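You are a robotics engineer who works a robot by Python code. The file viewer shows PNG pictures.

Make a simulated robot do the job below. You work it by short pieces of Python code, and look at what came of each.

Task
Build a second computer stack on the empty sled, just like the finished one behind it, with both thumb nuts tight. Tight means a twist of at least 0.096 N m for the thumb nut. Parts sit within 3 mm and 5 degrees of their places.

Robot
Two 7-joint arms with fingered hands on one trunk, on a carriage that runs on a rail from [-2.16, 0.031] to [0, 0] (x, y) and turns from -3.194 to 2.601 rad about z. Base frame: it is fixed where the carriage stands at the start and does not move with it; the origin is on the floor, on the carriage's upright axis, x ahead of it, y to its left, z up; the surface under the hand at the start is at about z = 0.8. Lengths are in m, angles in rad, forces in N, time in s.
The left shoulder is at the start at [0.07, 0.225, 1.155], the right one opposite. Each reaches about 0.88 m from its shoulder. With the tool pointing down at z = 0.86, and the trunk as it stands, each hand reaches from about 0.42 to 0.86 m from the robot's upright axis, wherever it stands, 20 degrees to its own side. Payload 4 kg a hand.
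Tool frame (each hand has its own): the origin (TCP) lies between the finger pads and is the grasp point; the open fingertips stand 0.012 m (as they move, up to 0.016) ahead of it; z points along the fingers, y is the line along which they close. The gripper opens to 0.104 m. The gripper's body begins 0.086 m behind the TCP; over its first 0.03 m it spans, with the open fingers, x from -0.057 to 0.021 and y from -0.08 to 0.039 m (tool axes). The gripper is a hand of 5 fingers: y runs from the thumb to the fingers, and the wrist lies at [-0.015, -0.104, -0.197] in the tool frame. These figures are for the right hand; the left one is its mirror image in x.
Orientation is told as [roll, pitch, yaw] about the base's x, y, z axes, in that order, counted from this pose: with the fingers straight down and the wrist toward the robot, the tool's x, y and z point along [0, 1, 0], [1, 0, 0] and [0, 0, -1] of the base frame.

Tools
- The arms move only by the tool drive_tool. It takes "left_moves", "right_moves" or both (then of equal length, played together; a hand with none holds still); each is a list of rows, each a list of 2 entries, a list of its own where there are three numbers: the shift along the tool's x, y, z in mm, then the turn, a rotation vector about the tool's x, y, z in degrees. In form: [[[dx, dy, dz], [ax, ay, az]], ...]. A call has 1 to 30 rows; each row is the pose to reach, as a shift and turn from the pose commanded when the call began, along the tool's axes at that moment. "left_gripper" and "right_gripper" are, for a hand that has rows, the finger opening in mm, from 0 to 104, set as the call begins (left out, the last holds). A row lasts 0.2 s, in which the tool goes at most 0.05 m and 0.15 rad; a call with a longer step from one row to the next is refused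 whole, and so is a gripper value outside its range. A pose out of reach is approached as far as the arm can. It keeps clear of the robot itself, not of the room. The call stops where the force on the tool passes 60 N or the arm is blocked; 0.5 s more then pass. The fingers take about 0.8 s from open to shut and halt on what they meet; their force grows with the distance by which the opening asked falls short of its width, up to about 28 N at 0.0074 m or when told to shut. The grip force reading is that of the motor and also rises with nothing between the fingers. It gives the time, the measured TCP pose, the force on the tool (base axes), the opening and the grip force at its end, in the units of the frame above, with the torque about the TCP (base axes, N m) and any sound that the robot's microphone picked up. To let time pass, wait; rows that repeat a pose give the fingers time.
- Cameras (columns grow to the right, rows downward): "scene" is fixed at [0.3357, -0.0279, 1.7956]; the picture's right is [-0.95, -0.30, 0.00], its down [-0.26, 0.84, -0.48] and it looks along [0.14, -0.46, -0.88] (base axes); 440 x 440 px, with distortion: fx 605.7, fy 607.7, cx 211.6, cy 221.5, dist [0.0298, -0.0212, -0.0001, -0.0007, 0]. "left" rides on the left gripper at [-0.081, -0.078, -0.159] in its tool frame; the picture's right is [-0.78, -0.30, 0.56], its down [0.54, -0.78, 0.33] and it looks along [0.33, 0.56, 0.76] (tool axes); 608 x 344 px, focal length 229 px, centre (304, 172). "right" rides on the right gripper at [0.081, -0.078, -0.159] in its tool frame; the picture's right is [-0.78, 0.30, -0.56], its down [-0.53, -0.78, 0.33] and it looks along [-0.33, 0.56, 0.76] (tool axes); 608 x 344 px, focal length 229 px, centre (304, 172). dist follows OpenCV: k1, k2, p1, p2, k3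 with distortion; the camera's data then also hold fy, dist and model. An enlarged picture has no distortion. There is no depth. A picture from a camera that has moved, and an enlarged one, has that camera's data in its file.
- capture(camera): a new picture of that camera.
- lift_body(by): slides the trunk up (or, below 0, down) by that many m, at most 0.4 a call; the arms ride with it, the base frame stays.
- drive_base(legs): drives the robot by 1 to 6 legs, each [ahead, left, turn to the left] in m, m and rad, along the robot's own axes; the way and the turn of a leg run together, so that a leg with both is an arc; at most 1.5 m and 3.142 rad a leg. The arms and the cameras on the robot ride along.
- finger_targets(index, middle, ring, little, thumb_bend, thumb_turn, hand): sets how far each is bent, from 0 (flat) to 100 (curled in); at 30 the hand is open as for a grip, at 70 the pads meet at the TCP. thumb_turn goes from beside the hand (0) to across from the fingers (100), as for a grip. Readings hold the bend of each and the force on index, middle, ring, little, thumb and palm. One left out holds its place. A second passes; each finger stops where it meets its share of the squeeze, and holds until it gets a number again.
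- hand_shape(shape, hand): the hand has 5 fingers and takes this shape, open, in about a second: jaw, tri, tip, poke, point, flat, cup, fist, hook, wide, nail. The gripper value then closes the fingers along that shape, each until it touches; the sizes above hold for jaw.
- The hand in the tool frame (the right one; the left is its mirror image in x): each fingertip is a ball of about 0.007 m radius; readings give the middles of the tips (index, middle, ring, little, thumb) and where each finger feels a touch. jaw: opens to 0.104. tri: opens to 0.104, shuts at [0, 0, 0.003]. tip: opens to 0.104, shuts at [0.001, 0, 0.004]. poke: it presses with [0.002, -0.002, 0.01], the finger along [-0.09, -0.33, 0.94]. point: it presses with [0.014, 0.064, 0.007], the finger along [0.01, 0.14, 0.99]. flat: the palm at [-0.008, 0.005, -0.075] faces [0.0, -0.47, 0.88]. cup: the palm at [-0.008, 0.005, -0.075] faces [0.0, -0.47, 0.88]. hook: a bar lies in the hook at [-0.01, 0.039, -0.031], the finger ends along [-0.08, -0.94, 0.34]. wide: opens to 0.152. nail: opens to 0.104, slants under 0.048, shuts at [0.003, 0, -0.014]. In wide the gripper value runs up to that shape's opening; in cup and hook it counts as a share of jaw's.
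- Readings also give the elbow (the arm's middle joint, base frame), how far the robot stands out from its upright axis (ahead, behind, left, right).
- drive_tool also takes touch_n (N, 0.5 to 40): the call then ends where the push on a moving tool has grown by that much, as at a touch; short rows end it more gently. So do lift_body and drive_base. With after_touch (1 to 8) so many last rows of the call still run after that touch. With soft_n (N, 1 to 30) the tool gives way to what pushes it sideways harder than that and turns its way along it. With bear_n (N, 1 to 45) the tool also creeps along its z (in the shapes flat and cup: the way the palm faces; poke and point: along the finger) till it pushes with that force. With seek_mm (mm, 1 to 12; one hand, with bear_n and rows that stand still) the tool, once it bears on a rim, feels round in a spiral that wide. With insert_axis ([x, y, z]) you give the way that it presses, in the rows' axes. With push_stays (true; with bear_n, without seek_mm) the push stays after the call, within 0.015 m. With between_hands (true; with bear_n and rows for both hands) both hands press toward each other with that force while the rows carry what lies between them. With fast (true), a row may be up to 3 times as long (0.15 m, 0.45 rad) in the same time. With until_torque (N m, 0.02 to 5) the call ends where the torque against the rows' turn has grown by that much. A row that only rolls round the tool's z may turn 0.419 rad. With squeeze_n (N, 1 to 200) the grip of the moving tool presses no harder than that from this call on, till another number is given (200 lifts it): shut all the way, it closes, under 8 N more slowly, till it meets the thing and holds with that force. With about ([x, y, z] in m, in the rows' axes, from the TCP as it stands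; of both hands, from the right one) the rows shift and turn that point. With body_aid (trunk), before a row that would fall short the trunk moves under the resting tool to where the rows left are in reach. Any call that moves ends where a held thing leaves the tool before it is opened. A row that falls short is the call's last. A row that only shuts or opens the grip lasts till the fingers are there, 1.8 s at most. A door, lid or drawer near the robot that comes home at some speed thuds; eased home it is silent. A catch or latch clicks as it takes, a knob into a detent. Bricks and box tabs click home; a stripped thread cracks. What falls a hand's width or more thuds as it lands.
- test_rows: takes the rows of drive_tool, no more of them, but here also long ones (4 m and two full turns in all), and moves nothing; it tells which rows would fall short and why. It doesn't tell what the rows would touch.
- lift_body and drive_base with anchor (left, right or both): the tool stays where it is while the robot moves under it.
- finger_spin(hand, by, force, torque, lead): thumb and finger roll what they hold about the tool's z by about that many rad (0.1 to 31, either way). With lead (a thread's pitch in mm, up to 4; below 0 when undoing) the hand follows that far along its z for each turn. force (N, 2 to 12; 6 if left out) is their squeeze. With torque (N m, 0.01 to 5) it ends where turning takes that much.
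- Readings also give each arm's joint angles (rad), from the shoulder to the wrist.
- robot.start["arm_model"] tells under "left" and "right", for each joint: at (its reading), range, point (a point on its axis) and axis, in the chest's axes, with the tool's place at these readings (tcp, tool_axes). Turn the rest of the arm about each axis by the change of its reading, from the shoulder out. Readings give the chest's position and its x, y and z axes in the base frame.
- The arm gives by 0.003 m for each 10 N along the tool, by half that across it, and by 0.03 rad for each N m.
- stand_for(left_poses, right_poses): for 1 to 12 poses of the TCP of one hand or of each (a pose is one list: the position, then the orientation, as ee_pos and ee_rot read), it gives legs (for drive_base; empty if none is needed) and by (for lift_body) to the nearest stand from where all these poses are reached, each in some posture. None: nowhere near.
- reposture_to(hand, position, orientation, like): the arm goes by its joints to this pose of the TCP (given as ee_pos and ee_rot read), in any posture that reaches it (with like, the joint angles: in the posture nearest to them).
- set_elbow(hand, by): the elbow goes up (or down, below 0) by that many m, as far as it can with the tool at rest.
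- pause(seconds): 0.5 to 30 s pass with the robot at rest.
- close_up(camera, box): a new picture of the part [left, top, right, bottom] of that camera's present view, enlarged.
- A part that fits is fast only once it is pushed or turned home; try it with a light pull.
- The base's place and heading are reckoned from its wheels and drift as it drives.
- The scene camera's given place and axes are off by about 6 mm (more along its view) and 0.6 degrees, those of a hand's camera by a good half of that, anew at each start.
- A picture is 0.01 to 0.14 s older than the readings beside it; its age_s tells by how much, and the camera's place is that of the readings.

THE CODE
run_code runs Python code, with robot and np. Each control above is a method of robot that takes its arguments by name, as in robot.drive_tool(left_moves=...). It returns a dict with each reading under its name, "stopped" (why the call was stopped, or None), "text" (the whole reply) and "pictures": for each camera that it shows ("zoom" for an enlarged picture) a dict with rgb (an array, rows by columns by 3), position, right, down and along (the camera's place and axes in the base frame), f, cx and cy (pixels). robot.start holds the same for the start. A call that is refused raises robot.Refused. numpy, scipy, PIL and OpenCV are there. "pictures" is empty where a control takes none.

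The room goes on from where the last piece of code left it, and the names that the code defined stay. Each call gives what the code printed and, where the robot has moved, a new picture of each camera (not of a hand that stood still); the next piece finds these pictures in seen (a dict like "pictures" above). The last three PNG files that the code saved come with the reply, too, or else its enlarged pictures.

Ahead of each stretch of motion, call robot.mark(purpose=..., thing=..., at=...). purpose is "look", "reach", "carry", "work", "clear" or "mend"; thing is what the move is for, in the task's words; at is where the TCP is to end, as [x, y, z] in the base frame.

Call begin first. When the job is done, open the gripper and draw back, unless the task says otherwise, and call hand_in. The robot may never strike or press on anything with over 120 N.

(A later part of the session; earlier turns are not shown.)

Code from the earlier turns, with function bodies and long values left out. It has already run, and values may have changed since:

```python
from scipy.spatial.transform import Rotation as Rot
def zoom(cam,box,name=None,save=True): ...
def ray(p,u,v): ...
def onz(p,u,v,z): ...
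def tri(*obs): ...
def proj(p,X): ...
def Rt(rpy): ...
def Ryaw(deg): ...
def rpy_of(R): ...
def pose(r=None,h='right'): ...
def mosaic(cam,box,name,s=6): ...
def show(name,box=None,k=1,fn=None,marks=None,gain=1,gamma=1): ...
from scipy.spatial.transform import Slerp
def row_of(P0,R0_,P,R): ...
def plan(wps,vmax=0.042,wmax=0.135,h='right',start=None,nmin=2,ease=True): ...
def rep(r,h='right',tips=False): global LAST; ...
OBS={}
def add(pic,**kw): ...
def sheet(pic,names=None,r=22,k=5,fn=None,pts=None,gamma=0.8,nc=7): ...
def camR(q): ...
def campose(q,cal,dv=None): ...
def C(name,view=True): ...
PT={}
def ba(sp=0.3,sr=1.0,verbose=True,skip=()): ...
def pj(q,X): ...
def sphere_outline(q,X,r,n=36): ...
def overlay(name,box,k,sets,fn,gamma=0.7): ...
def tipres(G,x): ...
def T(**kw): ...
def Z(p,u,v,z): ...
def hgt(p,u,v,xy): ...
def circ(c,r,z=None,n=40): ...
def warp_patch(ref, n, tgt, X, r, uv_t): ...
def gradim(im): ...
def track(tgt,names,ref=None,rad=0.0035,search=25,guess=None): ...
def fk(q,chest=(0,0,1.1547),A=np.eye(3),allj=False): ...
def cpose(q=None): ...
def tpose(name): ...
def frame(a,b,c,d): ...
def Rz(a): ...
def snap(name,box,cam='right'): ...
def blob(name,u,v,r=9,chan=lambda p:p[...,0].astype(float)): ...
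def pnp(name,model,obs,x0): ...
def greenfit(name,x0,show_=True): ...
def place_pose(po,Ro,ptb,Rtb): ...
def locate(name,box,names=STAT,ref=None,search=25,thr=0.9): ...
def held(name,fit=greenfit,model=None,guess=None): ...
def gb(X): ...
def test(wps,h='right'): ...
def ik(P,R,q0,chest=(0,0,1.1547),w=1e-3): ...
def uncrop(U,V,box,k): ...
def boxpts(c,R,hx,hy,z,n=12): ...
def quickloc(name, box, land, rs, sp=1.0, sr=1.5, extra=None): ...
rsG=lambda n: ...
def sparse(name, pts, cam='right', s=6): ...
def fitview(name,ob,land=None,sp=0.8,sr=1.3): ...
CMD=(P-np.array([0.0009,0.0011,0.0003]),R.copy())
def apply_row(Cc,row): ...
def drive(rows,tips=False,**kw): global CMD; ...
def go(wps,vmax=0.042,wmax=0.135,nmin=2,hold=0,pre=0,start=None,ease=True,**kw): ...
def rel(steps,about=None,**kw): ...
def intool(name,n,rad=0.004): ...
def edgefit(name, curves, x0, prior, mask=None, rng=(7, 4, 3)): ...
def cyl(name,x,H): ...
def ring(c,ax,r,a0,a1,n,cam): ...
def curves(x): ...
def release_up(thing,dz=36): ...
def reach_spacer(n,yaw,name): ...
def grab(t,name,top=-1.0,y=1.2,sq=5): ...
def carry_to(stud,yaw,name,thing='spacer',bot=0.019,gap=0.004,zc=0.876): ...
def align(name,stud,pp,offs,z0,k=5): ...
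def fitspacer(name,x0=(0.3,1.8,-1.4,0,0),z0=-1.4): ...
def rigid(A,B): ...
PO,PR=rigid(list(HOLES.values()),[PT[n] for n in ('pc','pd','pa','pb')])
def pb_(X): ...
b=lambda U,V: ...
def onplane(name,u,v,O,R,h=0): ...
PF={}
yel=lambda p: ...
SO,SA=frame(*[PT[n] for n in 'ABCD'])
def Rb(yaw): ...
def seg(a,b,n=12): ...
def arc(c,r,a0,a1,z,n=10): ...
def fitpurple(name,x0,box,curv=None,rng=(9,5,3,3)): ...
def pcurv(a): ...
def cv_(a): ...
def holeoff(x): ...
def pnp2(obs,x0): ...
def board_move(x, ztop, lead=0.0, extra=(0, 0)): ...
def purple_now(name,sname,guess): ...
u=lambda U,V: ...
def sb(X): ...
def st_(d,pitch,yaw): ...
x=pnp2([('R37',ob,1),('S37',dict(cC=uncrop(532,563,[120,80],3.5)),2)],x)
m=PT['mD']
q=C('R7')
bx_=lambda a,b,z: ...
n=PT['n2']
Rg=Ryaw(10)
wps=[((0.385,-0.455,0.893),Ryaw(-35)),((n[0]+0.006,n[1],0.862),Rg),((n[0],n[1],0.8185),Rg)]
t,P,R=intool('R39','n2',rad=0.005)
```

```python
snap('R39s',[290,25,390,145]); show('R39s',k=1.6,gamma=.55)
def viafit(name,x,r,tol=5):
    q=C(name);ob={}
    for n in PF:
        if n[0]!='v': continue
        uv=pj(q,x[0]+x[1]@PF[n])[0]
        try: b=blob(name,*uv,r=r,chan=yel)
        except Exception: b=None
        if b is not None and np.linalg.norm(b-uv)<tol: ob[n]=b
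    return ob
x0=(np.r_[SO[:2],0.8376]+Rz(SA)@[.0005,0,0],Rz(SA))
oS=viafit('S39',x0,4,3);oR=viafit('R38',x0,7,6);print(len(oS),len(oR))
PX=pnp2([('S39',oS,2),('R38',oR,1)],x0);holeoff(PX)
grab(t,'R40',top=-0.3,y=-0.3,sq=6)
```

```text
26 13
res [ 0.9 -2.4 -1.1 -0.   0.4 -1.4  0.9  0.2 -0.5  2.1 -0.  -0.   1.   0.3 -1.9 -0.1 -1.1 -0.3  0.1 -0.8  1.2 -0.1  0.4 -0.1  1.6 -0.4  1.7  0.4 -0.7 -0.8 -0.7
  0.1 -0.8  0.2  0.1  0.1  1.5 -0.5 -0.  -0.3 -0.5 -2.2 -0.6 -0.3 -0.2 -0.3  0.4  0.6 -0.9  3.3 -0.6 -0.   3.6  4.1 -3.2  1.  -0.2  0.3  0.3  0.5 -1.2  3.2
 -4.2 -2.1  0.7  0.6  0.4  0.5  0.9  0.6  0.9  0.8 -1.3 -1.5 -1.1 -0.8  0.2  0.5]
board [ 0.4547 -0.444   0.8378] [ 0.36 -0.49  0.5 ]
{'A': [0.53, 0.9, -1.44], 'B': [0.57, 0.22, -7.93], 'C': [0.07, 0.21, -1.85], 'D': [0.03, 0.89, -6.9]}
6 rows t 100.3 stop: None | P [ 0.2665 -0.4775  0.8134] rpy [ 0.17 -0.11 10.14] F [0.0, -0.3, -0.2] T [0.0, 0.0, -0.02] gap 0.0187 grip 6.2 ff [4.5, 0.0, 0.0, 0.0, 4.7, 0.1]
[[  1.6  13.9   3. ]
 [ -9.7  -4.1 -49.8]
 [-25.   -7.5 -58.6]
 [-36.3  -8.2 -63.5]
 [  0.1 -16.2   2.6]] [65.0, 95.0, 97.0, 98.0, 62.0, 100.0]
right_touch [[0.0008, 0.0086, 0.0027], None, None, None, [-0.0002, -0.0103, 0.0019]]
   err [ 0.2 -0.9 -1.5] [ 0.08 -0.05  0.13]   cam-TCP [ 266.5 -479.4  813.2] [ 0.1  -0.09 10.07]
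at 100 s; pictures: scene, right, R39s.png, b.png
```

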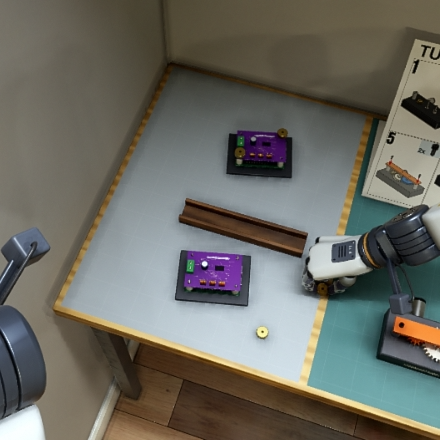

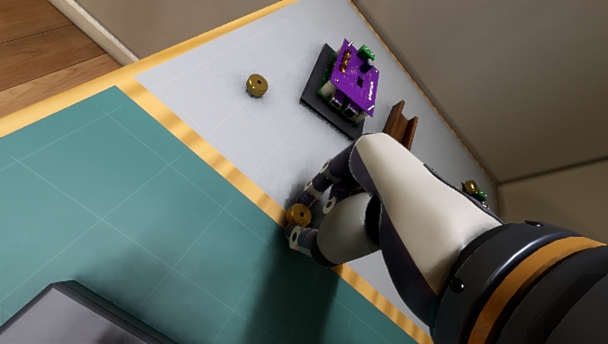

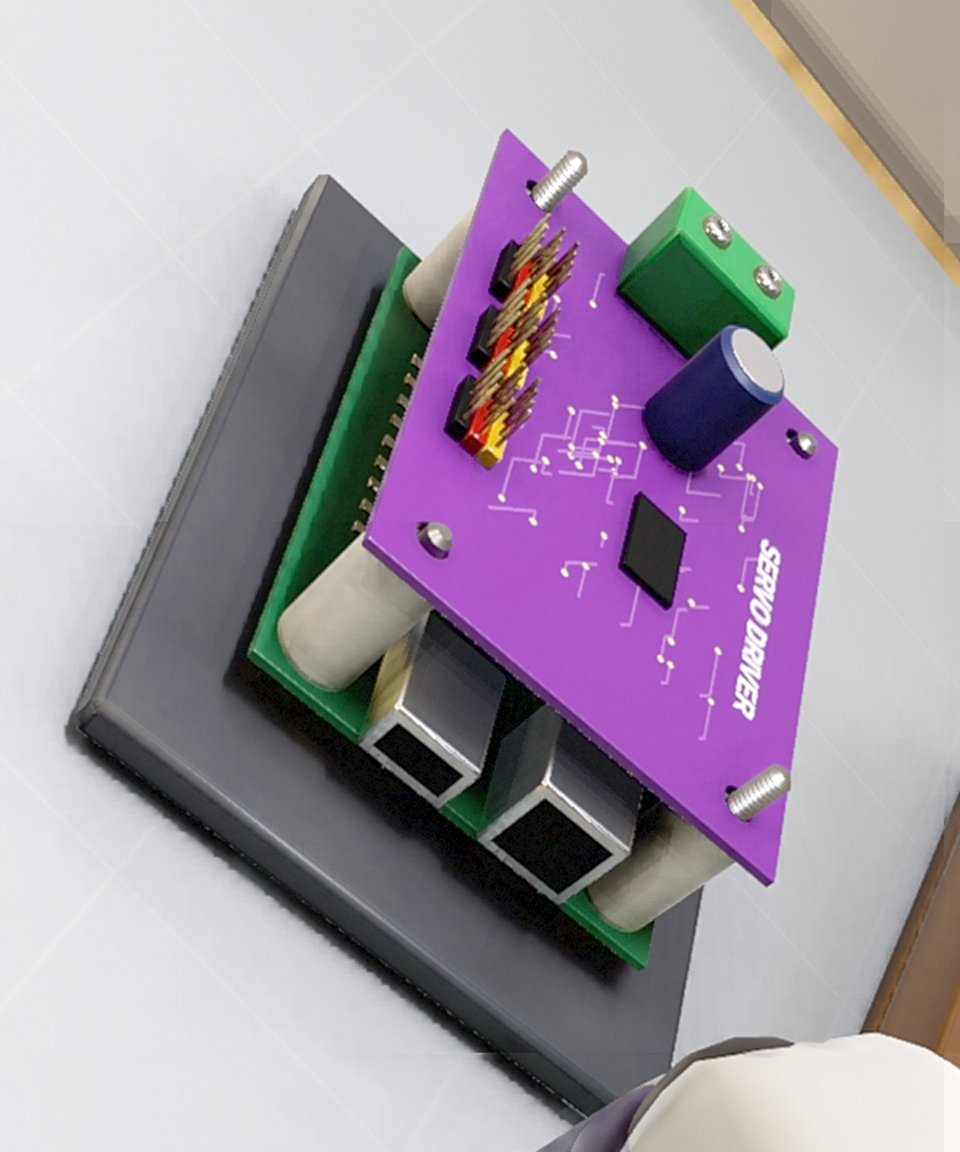

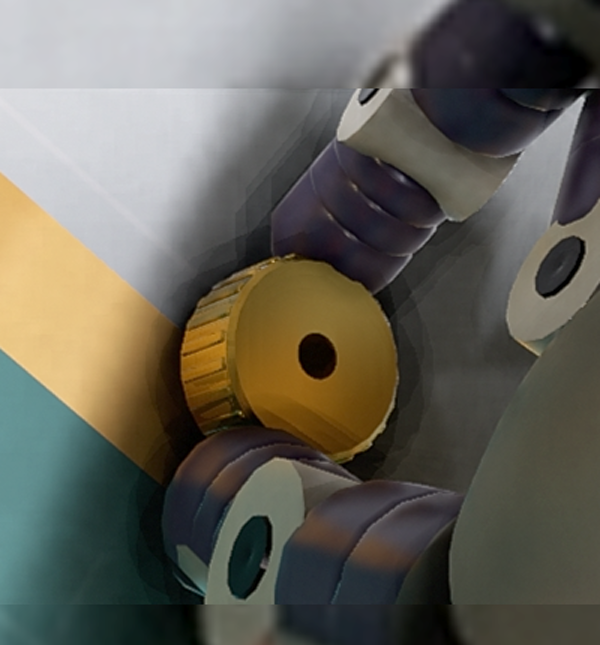

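```python
def carry_nut(stud,yaw,name,t=(0.0004,-0.0008,0.013),gap=0.004,zc=0.876,via=None):
    D=PT[stud];P,R=CMD;Rh=Ryaw(yaw)
    Ph=np.r_[D[:2],D[2]+gap]-Rh@np.array(t)
    robot.mark(purpose='carry',thing='thumb nut',at=[float(Ph[0]),float(Ph[1]),0.856])
    d=Ph-P;d[2]=0;u_=d/np.linalg.norm(d);sl=Slerp([0,1],Rot.from_matrix([R,Rh]))
    a=P+[0,0,0.025];b=P+0.4*d;b[2]=zc
    if via is not None: b[:2]=via
    c=Ph-0.008*u_;c[2]=Ph[2]+0.009
    r=go([(a,R),(b,sl(.45).as_matrix()),(c,Rh),(Ph,Rh)],vmax=0.04,hold=1,tips=True)
    nm=['n1','A','B','C','D','mB','mD']
    sparse(name,[PT[n] for n in nm]+[cpose()[0],PX[0],PX[0]+PX[1]@[-.02,0,0],PX[0]+PX[1]@[.02,0,0]])
    q=C(name);pp={}
    for n in nm:
        uv=pj(q,PT[n])[0]
        if 40<uv[0]<3600 and 40<uv[1]<2020 and (PT[n]-q['position'])@q['along']>0: pp[n]=uv
    sheet(name,pts=pp,r=26,k=5,gamma=.7,nc=6)
    show(name,box=[1250,700,2150,1550],k=1.2,gamma=.7,fn='b.png')
    return pp
pp=carry_nut('B',10,'R41')
```

```text
8 rows t 102.5 stop: None | P [ 0.4221 -0.4785  0.8642] rpy [ 0.11  0.   10.14] F [-0.5, -0.5, -0.6] T [0.04, 0.04, -0.04] gap 0.018 grip 5.8 ff [4.3, 0.0, 0.0, 0.0, 4.5, 0.0]
[[ -0.5  13.    4.2]
 [ -9.3  -1.6 -58.6]
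 [-25.3  -5.3 -65.6]
 [-36.6  -6.2 -70.2]
 [  0.4 -15.9   2.9]] [65.0, 100.0, 100.0, 100.0, 63.0, 100.0]
right_touch [[-0.0001, 0.0089, 0.0029], None, None, None, [-0.0003, -0.01, 0.0022]]
   err [ 0.6 -0.4  2. ] [-0.01 -0.08  0.08]   cam-TCP [ 422.3 -479.   864. ] [-0.02 -0.07 10.08]
at 102 s; pictures: scene, right, sheet_R41.png, b.png
```

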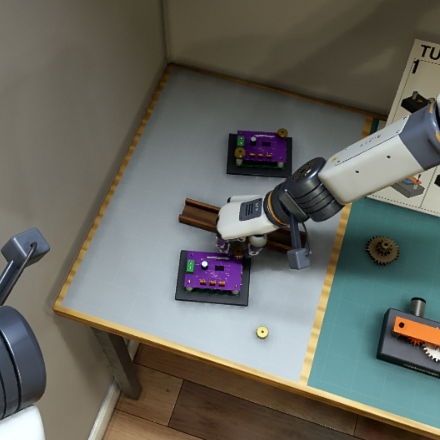

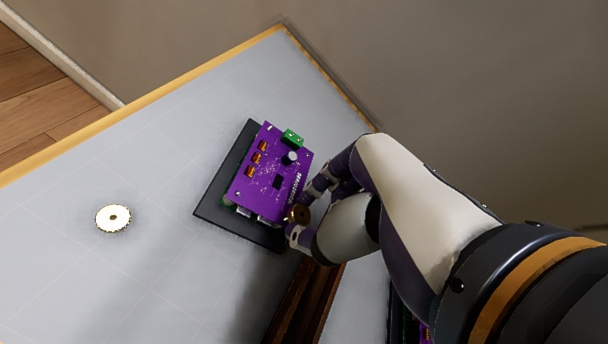

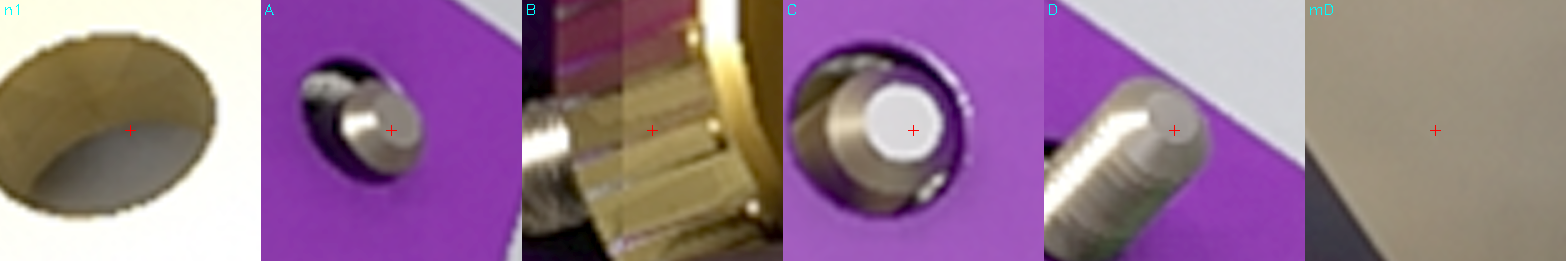

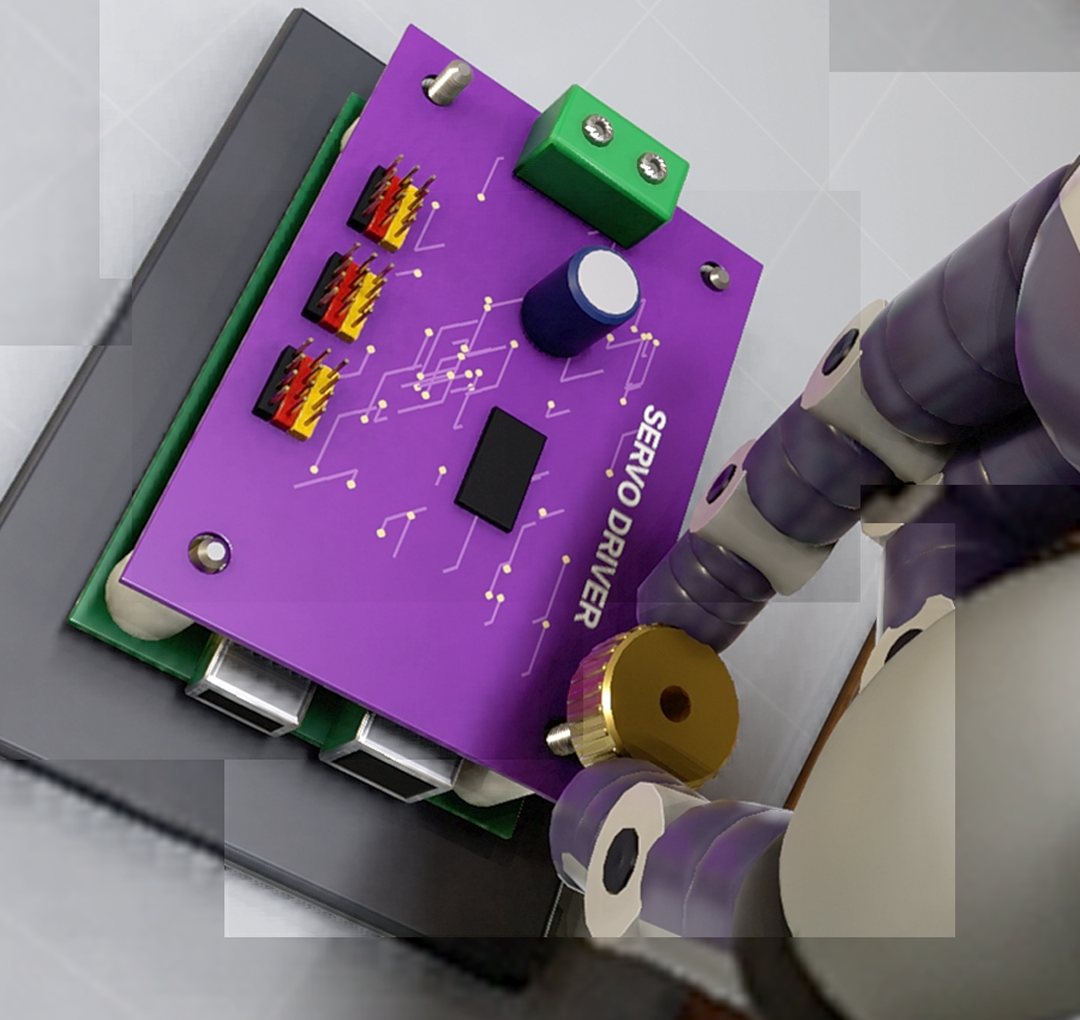

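```python
offs=dict(n1=(-32,-5),A=(3,-8),C=(-8,-8),D=(-3,-11))
P,R=fitview('R41',{n:pp[n]+np.array(v)/5 for n,v in offs.items()})
snap('S41',[215,225,265,275],'scene'); show('S41',k=3,gamma=.5)
def nutcurves(c,ax,cam,a):
    return [ring(c,ax,a[0]*1e-3,0,340,18,cam),ring(c+ax*.0006,ax,a[1]*1e-3,120,225,24,cam),ring(c+ax*a[3]*1e-3,ax,a[2]*1e-3,-10,70,22,cam)]
q=C('R39');cam=q['position'];c0=Z('R39',1804.1,1282.5,PT['n2'][2]);ax0=np.array([0,0,-1.])
xx,E=edgefit('R39',lambda x:nutcurves(c0+[x[0]*1e-3,x[1]*1e-3,0],ax0,cam,x[2:]),[0,0,2,10,10,8.7],lambda x:np.array([(x[4]-10)/.05]),rng=(5,3,3));print(xx);NUT=xx[2:]
overlay('R39',[1690,1190,1890,1390],4,[np.vstack([pj(q,cc) for cc in nutcurves(c0+[xx[0]*1e-3,xx[1]*1e-3,0],ax0,cam,NUT)]),E],'a.png',gamma=.6)
def fitnut(name,z0=0.0,sd=0.3,x0=None):
    q=C(name);cam=q['position']
    def curves(x):
        c,ax=cyl(name,x,0);return nutcurves(c,ax,cam,NUT)
    pr=lambda x:np.array([(x[2]-z0)/sd,x[3]/15,x[4]/15])
    x,E=edgefit(name,curves,x0 or [0,-0.7,z0,0,0],pr,rng=(10,6,4,3,3))
    c,ax=cyl(name,x,0);print('nut in tool',x.round(2))
    overlay(name,[1660,1170,1900,1400],4,[np.vstack([pj(q,cc) for cc in curves(x)]),E],'o0.png',gamma=.6)
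    return x,c,ax
xn,c,ax=fitnut('R41');print('top-stud',(c-PT['B'])*1e3,'bottom-stud',(c+ax*.013-PT['B'])*1e3,ax,pj(C('S41'),c)*3)
```

```text
R41 4 landmarks, view [ 0.33 -0.39 -0.83 -0.12 -0.16  0.37] rms 0.21 {}
edgefit 64 pts median err 0.22
[-0.0827 -0.0576  2.2003  9.9701 10.0052  9.0394]
edgefit 64 pts median err 0.38
nut in tool [-0.07 -0.86  0.22  0.91 -3.62]
top-stud [ 0.9234 -1.1571 17.7907] bottom-stud [ 0.4588 -1.1268  4.799 ] [-0.0357  0.0023 -0.9994] [[416.7775 469.2821]]
at 102 s; pictures: S41.png, a.png, o0.png
```

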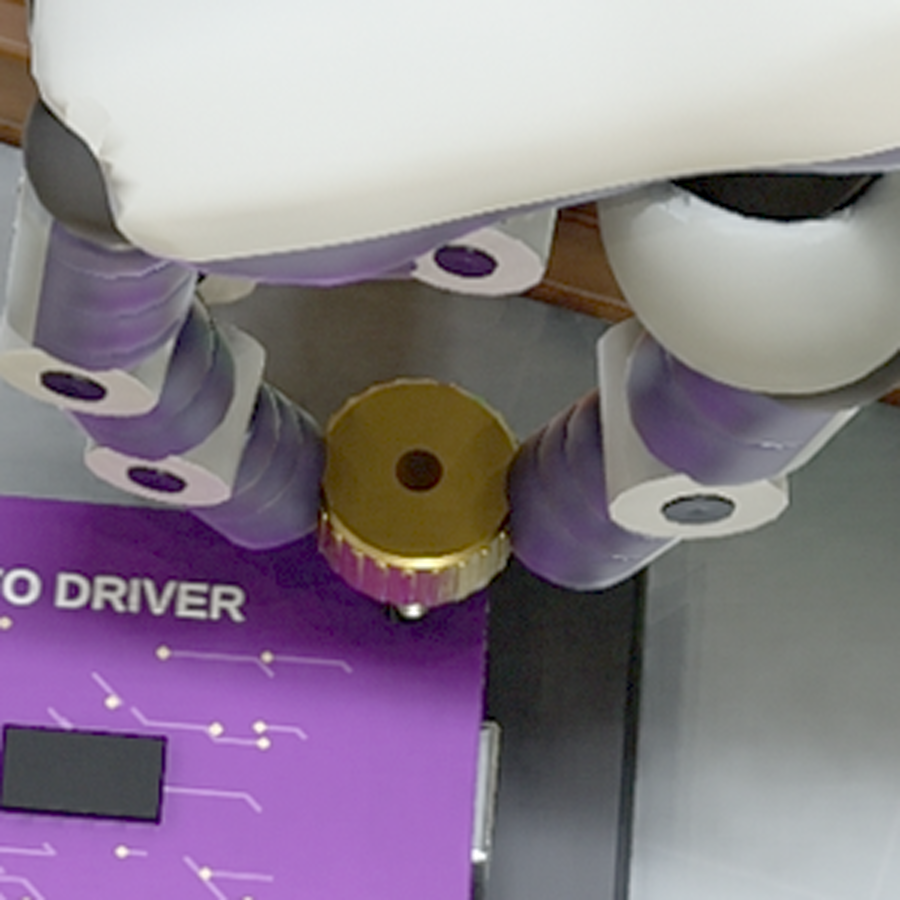

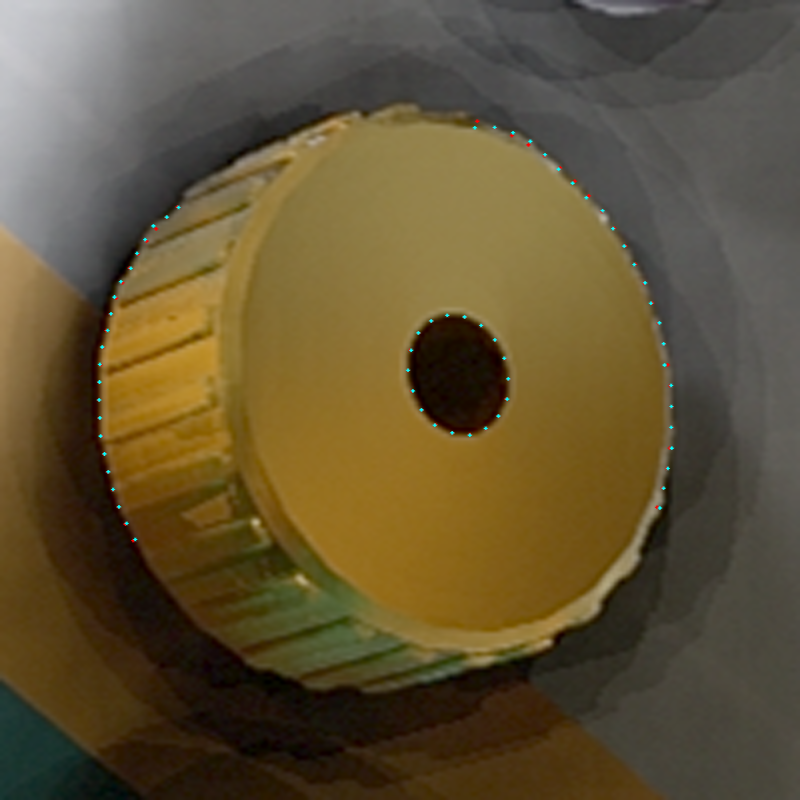

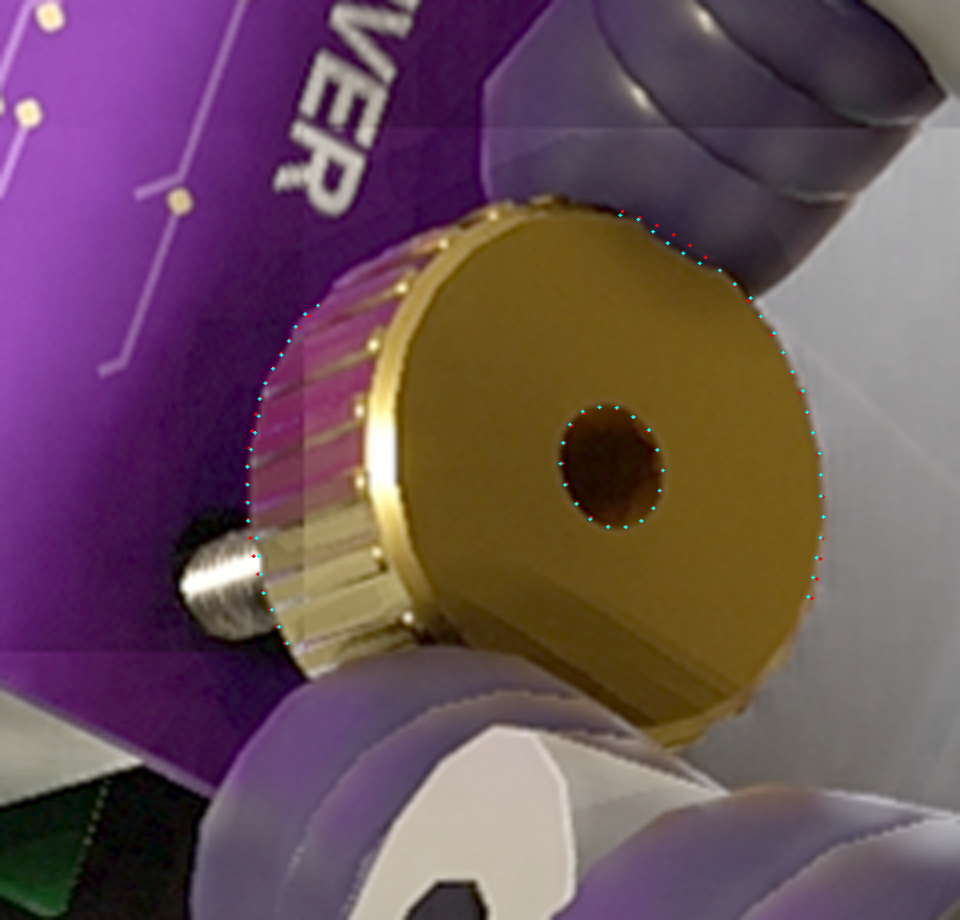

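```python
r=rel([((-0.3,0.5,-2),(0,-0.5,0)),((-0.4,0.8,-3.6),(0,-1,0))],about=c+ax*.013)
OBS['R41']={n:pp[n]+np.array(v)/5 for n,v in offs.items()}
def nutnow(name,stud,ref,lms,x0,z0=0.2,sd=0.3):
    sparse(name,[PT[n] for n in lms]+[cpose()[0]])
    o=track(name,lms,ref=ref,rad=0.0028,search=18)
    P,R=fitview(name,o)
    xn,c,ax=fitnut(name,z0=z0,sd=sd,x0=list(x0))
    print('TCP',(P*1e3).round(1),'top-stud',((c-PT[stud])*1e3).round(2),'bottom-stud',((c+ax*.013-PT[stud])*1e3).round(2),ax)
    return xn,c,ax
xn,c,ax=nutnow('R42','B','R41',['n1','A','C','D'],xn)
```

```text
2 rows t 103.2 stop: None | P [ 0.4218 -0.4768  0.8581] rpy [-0.29 -1.15 10.03] F [-0.9, 0.0, 0.5] T [0.01, -0.03, -0.01] gap 0.018 grip 6.2 ff [4.4, 0.0, 0.0, 0.0, 4.4, 0.1]
right_touch [[-0.0006, 0.0089, 0.0042], None, None, None, [0.0003, -0.0099, 0.0027]]
   err [0.5 0.1 0.3] [-0.07 -0.19  0.01]   cam-TCP [ 421.5 -478.   859.7] [-0.28 -1.18 10.03]
n1 1.00 R41 [ 678.7 1308.9] d [-9.   5.1]
A 0.98 R41 [1864.4  931.1] d [0.4 2.5]
C 0.98 R41 [1446.2 1159. ] d [-3.2  3.7]
D 0.97 R41 [1648.2  756.8] d [-2.   2.6]
R42 4 landmarks, view [ 0.95 -0.16 -0.54  0.16 -0.34  0.9 ] rms 0.49 {}
edgefit 64 pts median err 0.25
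nut in tool [-0.02 -0.92  0.23 -0.2  -4.  ]
TCP [ 422.6 -478.   859.2] top-stud [ 0.81  0.26 13.76] bottom-stud [0.58 0.13 0.76] [-0.0176 -0.0101 -0.9998]
at 103 s; pictures: scene, right, o0.png
```

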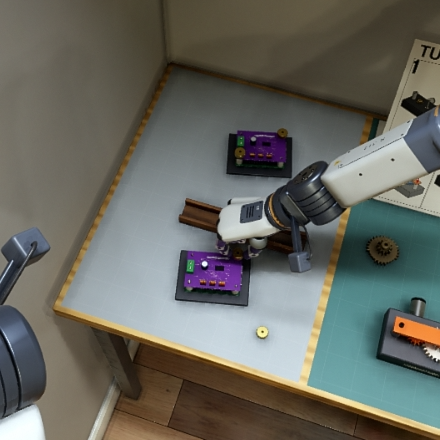

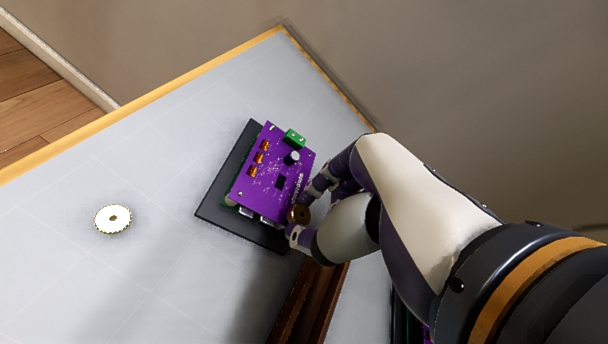

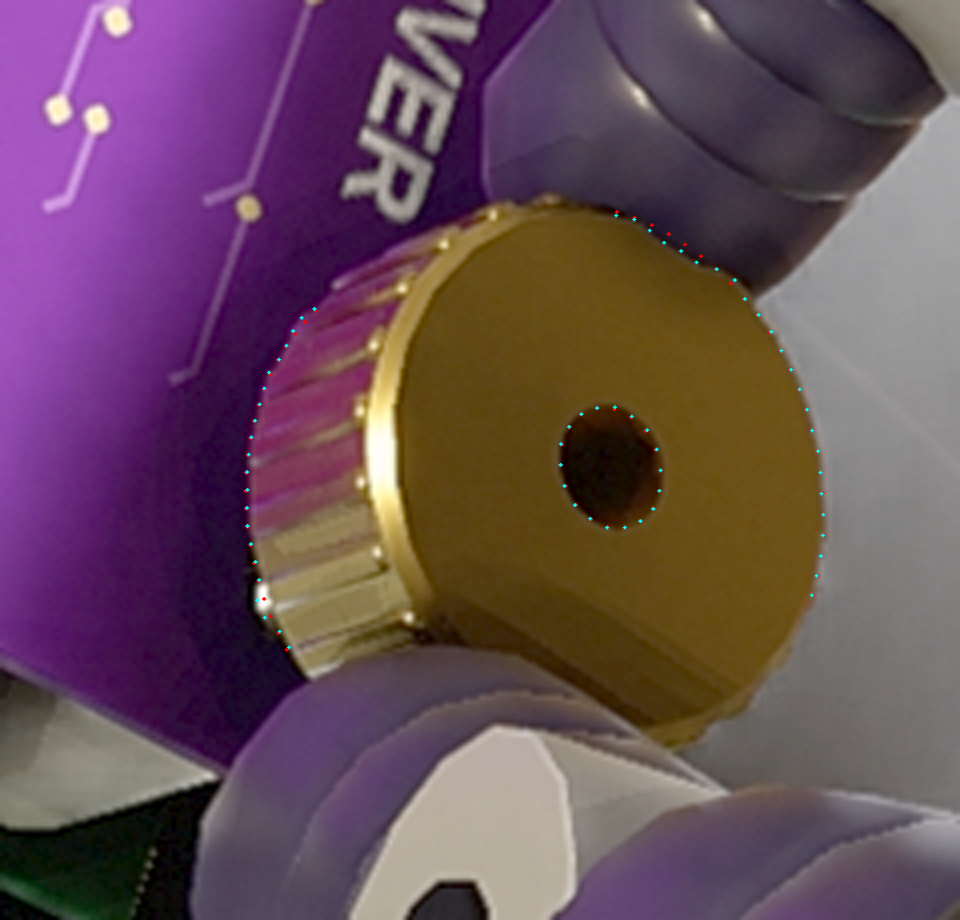

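```python
r=rel([(-0.5,-0.1,-z) for z in (0.7,1.4,2.1,2.8,3.5,4.2,4.9)],touch_n=2,tips=True)
xn,c,ax=nutnow('R43','B','R41',['n1','A','C','D'],xn)
snap('S43',[215,225,265,275],'scene'); show('S43',k=3,gamma=.5);print(pj(C('S43'),c)*3+1)
```

```text
7 rows t 105.3 stop: stopped in row 7 (right hand): the force on the tool changed by as much as was asked; the commanded pose now lies on the row's line, as far along as the tool got | P [ 0.4202 -0.4779  0.8543] rpy [-0.29 -1.15 10.03] F [0.8, -0.5, -1.2] T [0.01, 0.0, 0.02] gap 0.0174 grip 6.4 ff [4.8, 0.0, 0.0, 0.1, 4.3, 0.1]
[[ -0.5  13.    4.2]
 [ -9.3  -1.6 -58.6]
 [-25.3  -5.3 -65.6]
 [-36.6  -6.2 -70.2]
 [  0.4 -15.9   2.9]] [64.0, 100.0, 100.0, 100.0, 63.0, 100.0]
right_touch [[-0.0001, 0.0086, 0.0037], None, None, None, [-0.0001, -0.0095, 0.0027]]
   cam-TCP [ 420.2 -479.4  855.3] [-0.33 -1.07 10.06]
n1 0.99 R41 [ 684.5 1289.8] d [-1.  11.2]
A 0.96 R41 [1880.1  915.4] d [3.9 6.4]
C 0.97 R41 [1461.3 1141.3] d [2.6 8.6]
D 0.95 R41 [1662.8  738.1] d [1.8 7.9]
R43 4 landmarks, view [ 0.9   0.81 -0.45  0.7  -0.67  0.72] rms 0.66 {}
edgefit 63 pts median err 0.28
nut in tool [-0.03 -0.43  0.27  0.88 -5.49]
TCP [ 421.3 -478.4  854.8] top-stud [-0.04 -0.06  9.33] bottom-stud [-0.5  -0.09 -3.66] [-0.0354 -0.0026 -0.9994]
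[[420.1312 521.5284]]
at 105 s; pictures: scene, right, o0.png, S43.png
```

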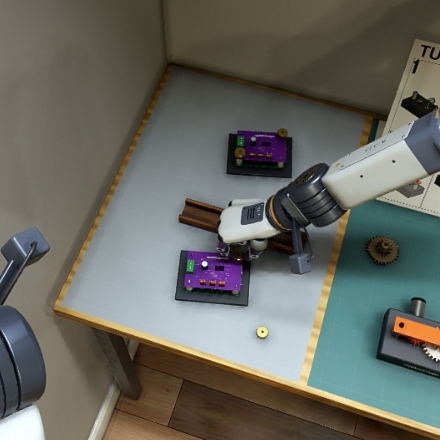

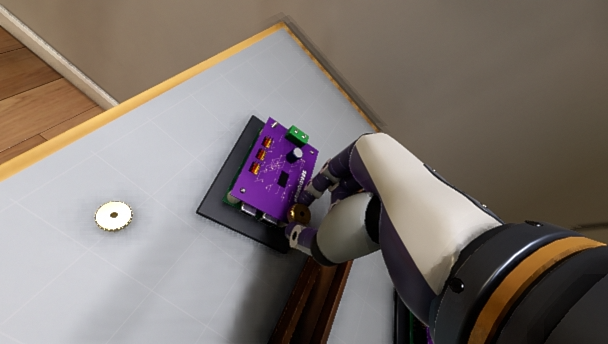

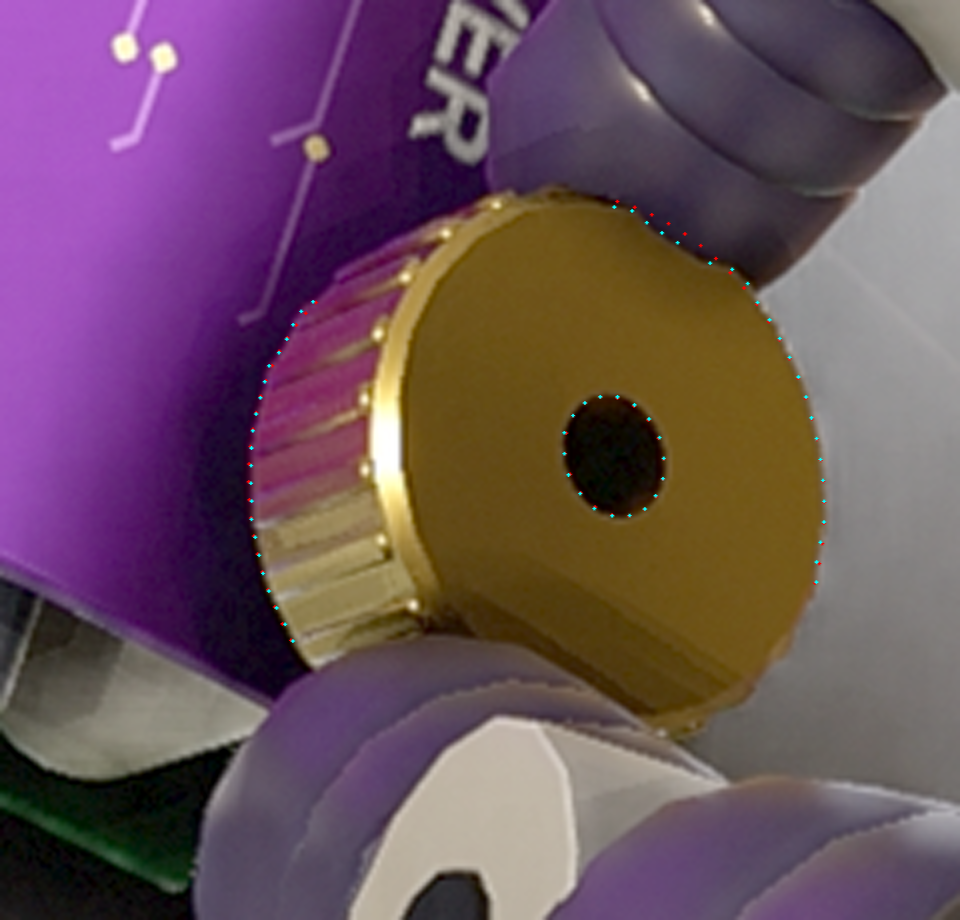

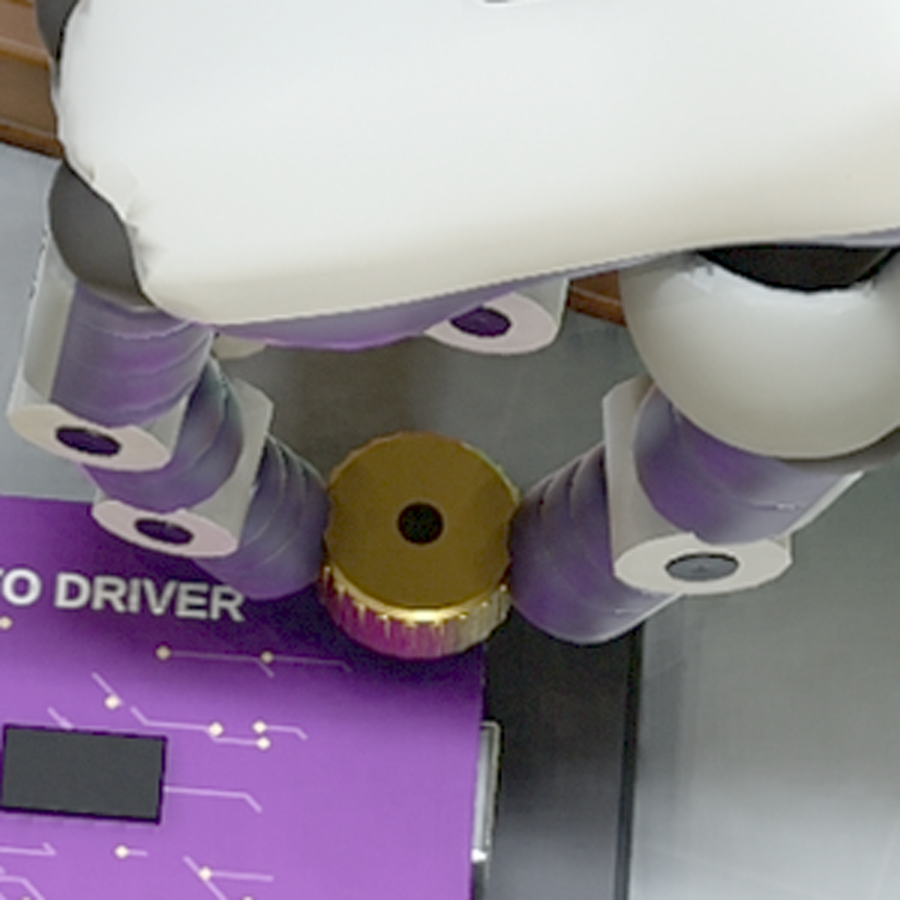

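```python
robot.mark(purpose='work',thing='thumb nut',at=[0.421,-0.4784,0.851])
def spin(**kw):
    global CMD
    r=robot.finger_spin(hand='right',**kw);rep(r,tips=True)
    print([l for l in r['text'].split('\n') if not l.startswith(('left_','right_','chest','trunk','robot x','stands','time_s'))])
    print({k:v for k,v in r.items() if not k.startswith(('left_','right_','chest','trunk','robot x','stands','text','pictures'))})
    Pc,Rc=cpose();print(Pc,np.degrees(rpy_of(Rc)));CMD=(Pc,Rc)
    return r
r=spin(by=12.5,force=6,torque=0.13,lead=0.7)
sparse('R44',[cpose()[0]]);show('R44',box=[1600,1080,2000,1480],k=2.4,gamma=.6,fn='a.png')
snap('S44',[215,225,265,275],'scene'); show('S44',k=3,gamma=.5)
```

```text
t 139.3 stop: None | P [ 0.4205 -0.4774  0.8532] rpy [-0.29 -1.15 10.03] F [0.1, 0.3, -0.3] T [0.0, -0.01, 0.06] gap 0.0235 grip 0.0 ff [0.0, 0.0, 0.0, 0.0, 0.0, 0.0]
[[  6.   16.5   3.7]
 [ -7.5  -2.8 -51.2]
 [-24.5  -5.2 -58.4]
 [-35.9  -7.1 -65.2]
 [ -6.8 -18.    3.8]] [62.0, 96.0, 98.0, 99.0, 63.0, 100.0]
['fingers rolled: 12.549', 'strokes: 17']
{'stopped': None, 'time_s': 139.3, 'fingers rolled': 12.549, 'strokes': 17}
[ 0.4216 -0.4794  0.8553] [-0.3576 -1.1114 10.0949]
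at 139 s; pictures: scene, right, a.png, S44.png
```

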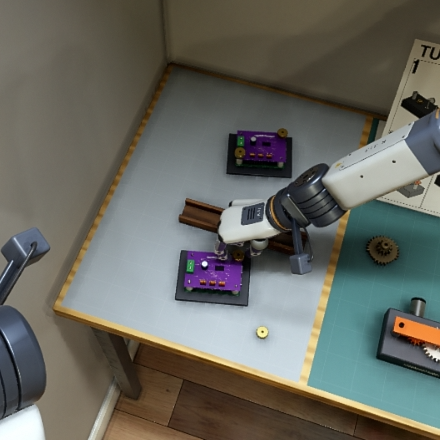

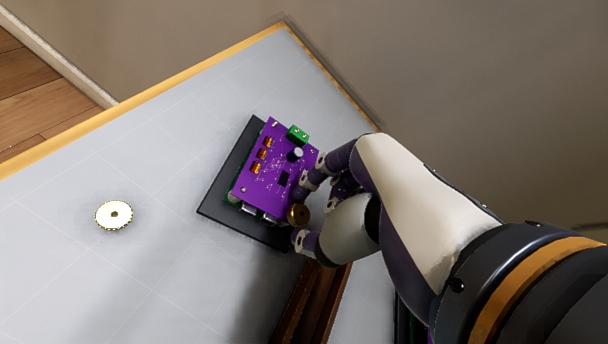

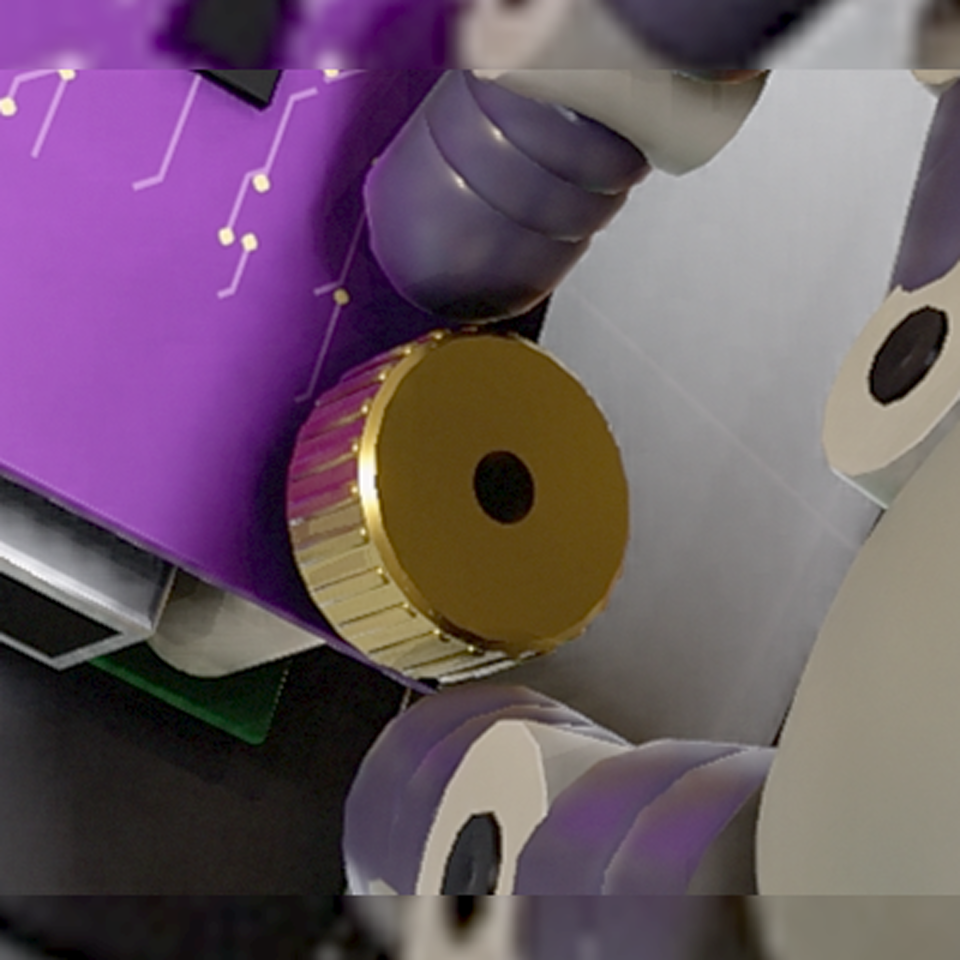

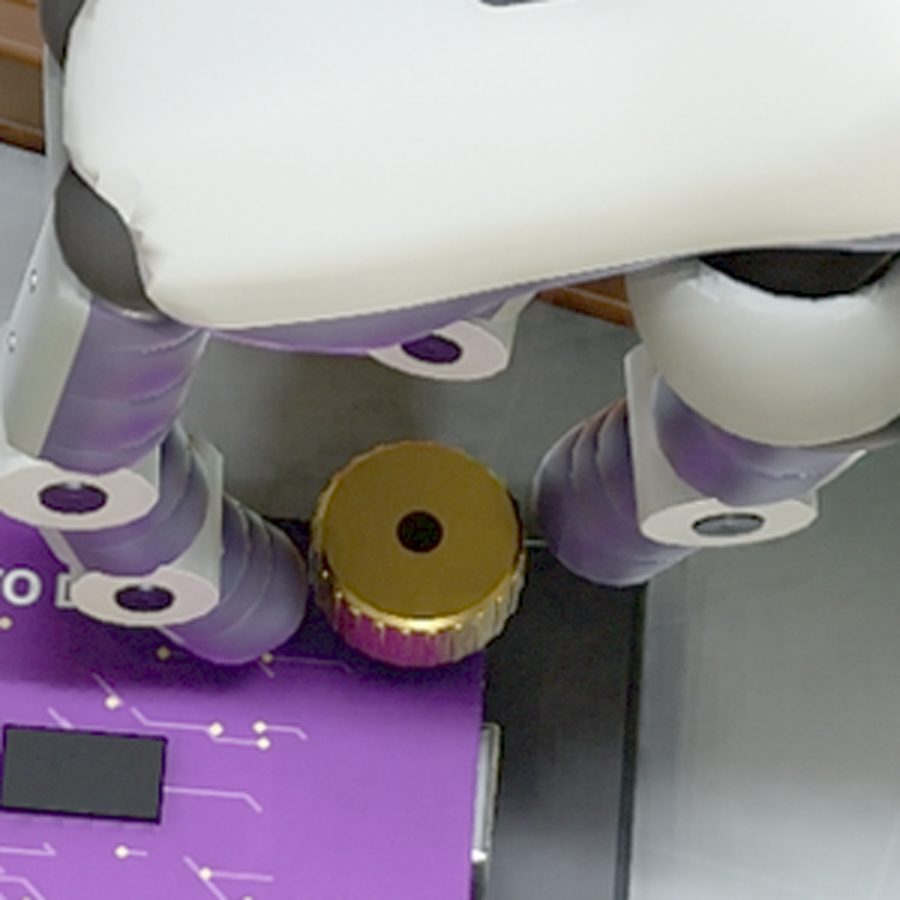

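```python
dark=lambda p:-p.astype(float).sum(2)
def nutz(sname,stud,guess):
    uv=blob(sname,*guess,r=12,chan=dark);z,e=hgt(sname,*uv,PT[stud]);print(sname,uv.round(2),'nut top z',z,'miss',e);return uv,z
nutz('S43','B',(140,174));nutz('S44','B',(140,177))
print('model',PT['mB'][2],PT['mD'][2])
xn,c,ax=nutnow('R44','B','R41',['n1','A','C','D'],[0,-0.4,0.5,0,0],z0=0.8,sd=1)
```

```text
S43 [139.72 174.14] nut top z 854.2 miss 0.1
S44 [139.38 176.73] nut top z 852.5 miss 0.1
model 0.8507899554672407 0.8508039394930924
n1 0.99 R41 [ 685.9 1285.5] d [11.7 -1.4]
A 0.98 R41 [1883.2  912.1] d [ 9.9 -1.7]
C 0.96 R41 [1464.1 1137.4] d [10.9 -2. ]
D 0.94 R41 [1665.5  734. ] d [ 8.2 -0.6]
R44 4 landmarks, view [-0.59  0.71 -1.12  0.93  0.26  0.2 ] rms 0.69 {}
edgefit 64 pts median err 0.24
nut in tool [-0.03  0.03  1.46  2.12 -4.14]
TCP [ 421.  -478.5  854. ] top-stud [ 0.11 -0.1   7.36] bottom-stud [-0.21  0.06 -5.64] [-0.0245  0.0118 -0.9996]
at 139 s; pictures: o0.png
```

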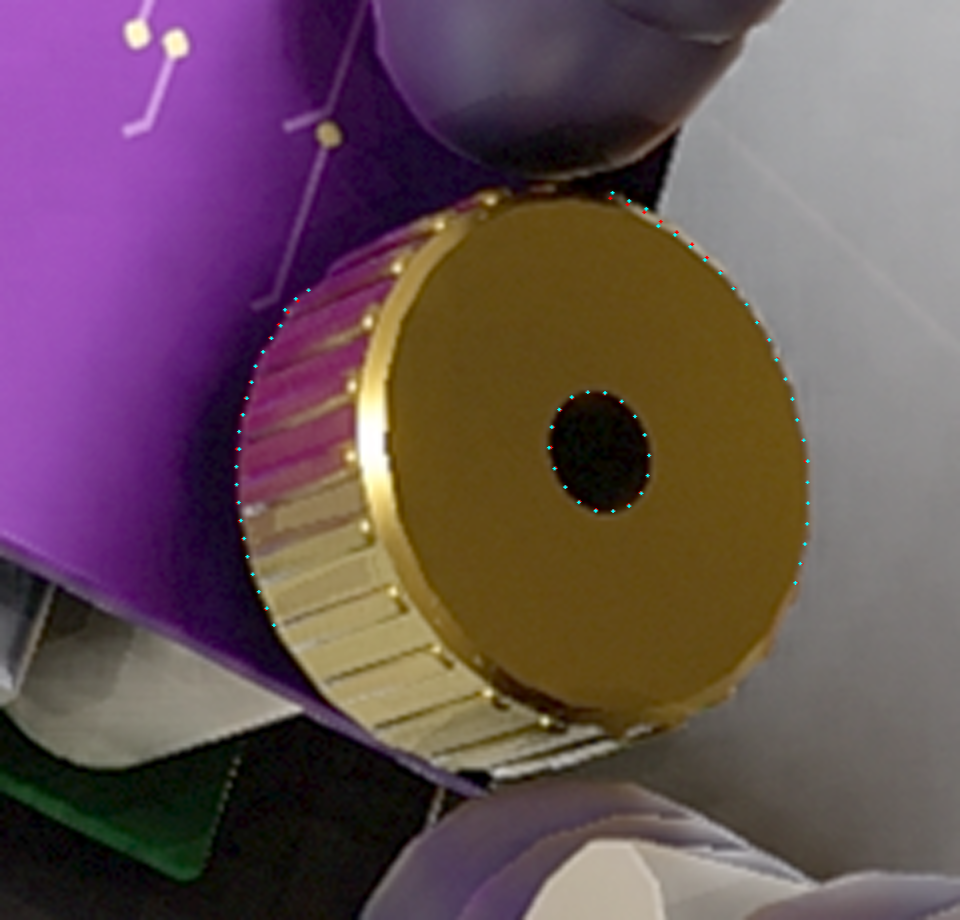

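```python
import inspect
robot.mark(purpose='work',thing='thumb nut',at=[0.4216,-0.4794,0.8535])
r=spin(by=22,force=6,torque=0.13,lead=0.7)
snap('S45',[215,225,265,275],'scene')
show('S45',k=2,fn='a.png')
```

```text
t 200.9 stop: None | P [ 0.4196 -0.4758  0.8502] rpy [-0.29 -1.15 10.03] F [0.7, -0.1, -0.4] T [-0.01, -0.03, 0.03] gap 0.0267 grip 0.1 ff [0.0, 0.0, 0.1, 0.1, 0.0, 0.0]
[[ -0.5  19.9   3.7]
 [ -7.5  -2.8 -51.2]
 [-24.5  -5.2 -58.4]
 [-37.   -7.  -64.5]
 [ -0.4 -20.    1.9]] [60.0, 95.0, 98.0, 99.0, 59.0, 100.0]
['fingers rolled: 20.263', 'strokes: 30']
{'stopped': None, 'time_s': 200.9, 'fingers rolled': 20.263, 'strokes': 30}
[ 0.4209 -0.4785  0.8514] [-0.3236 -1.0905 10.0328]
at 201 s; pictures: scene, a.png
```

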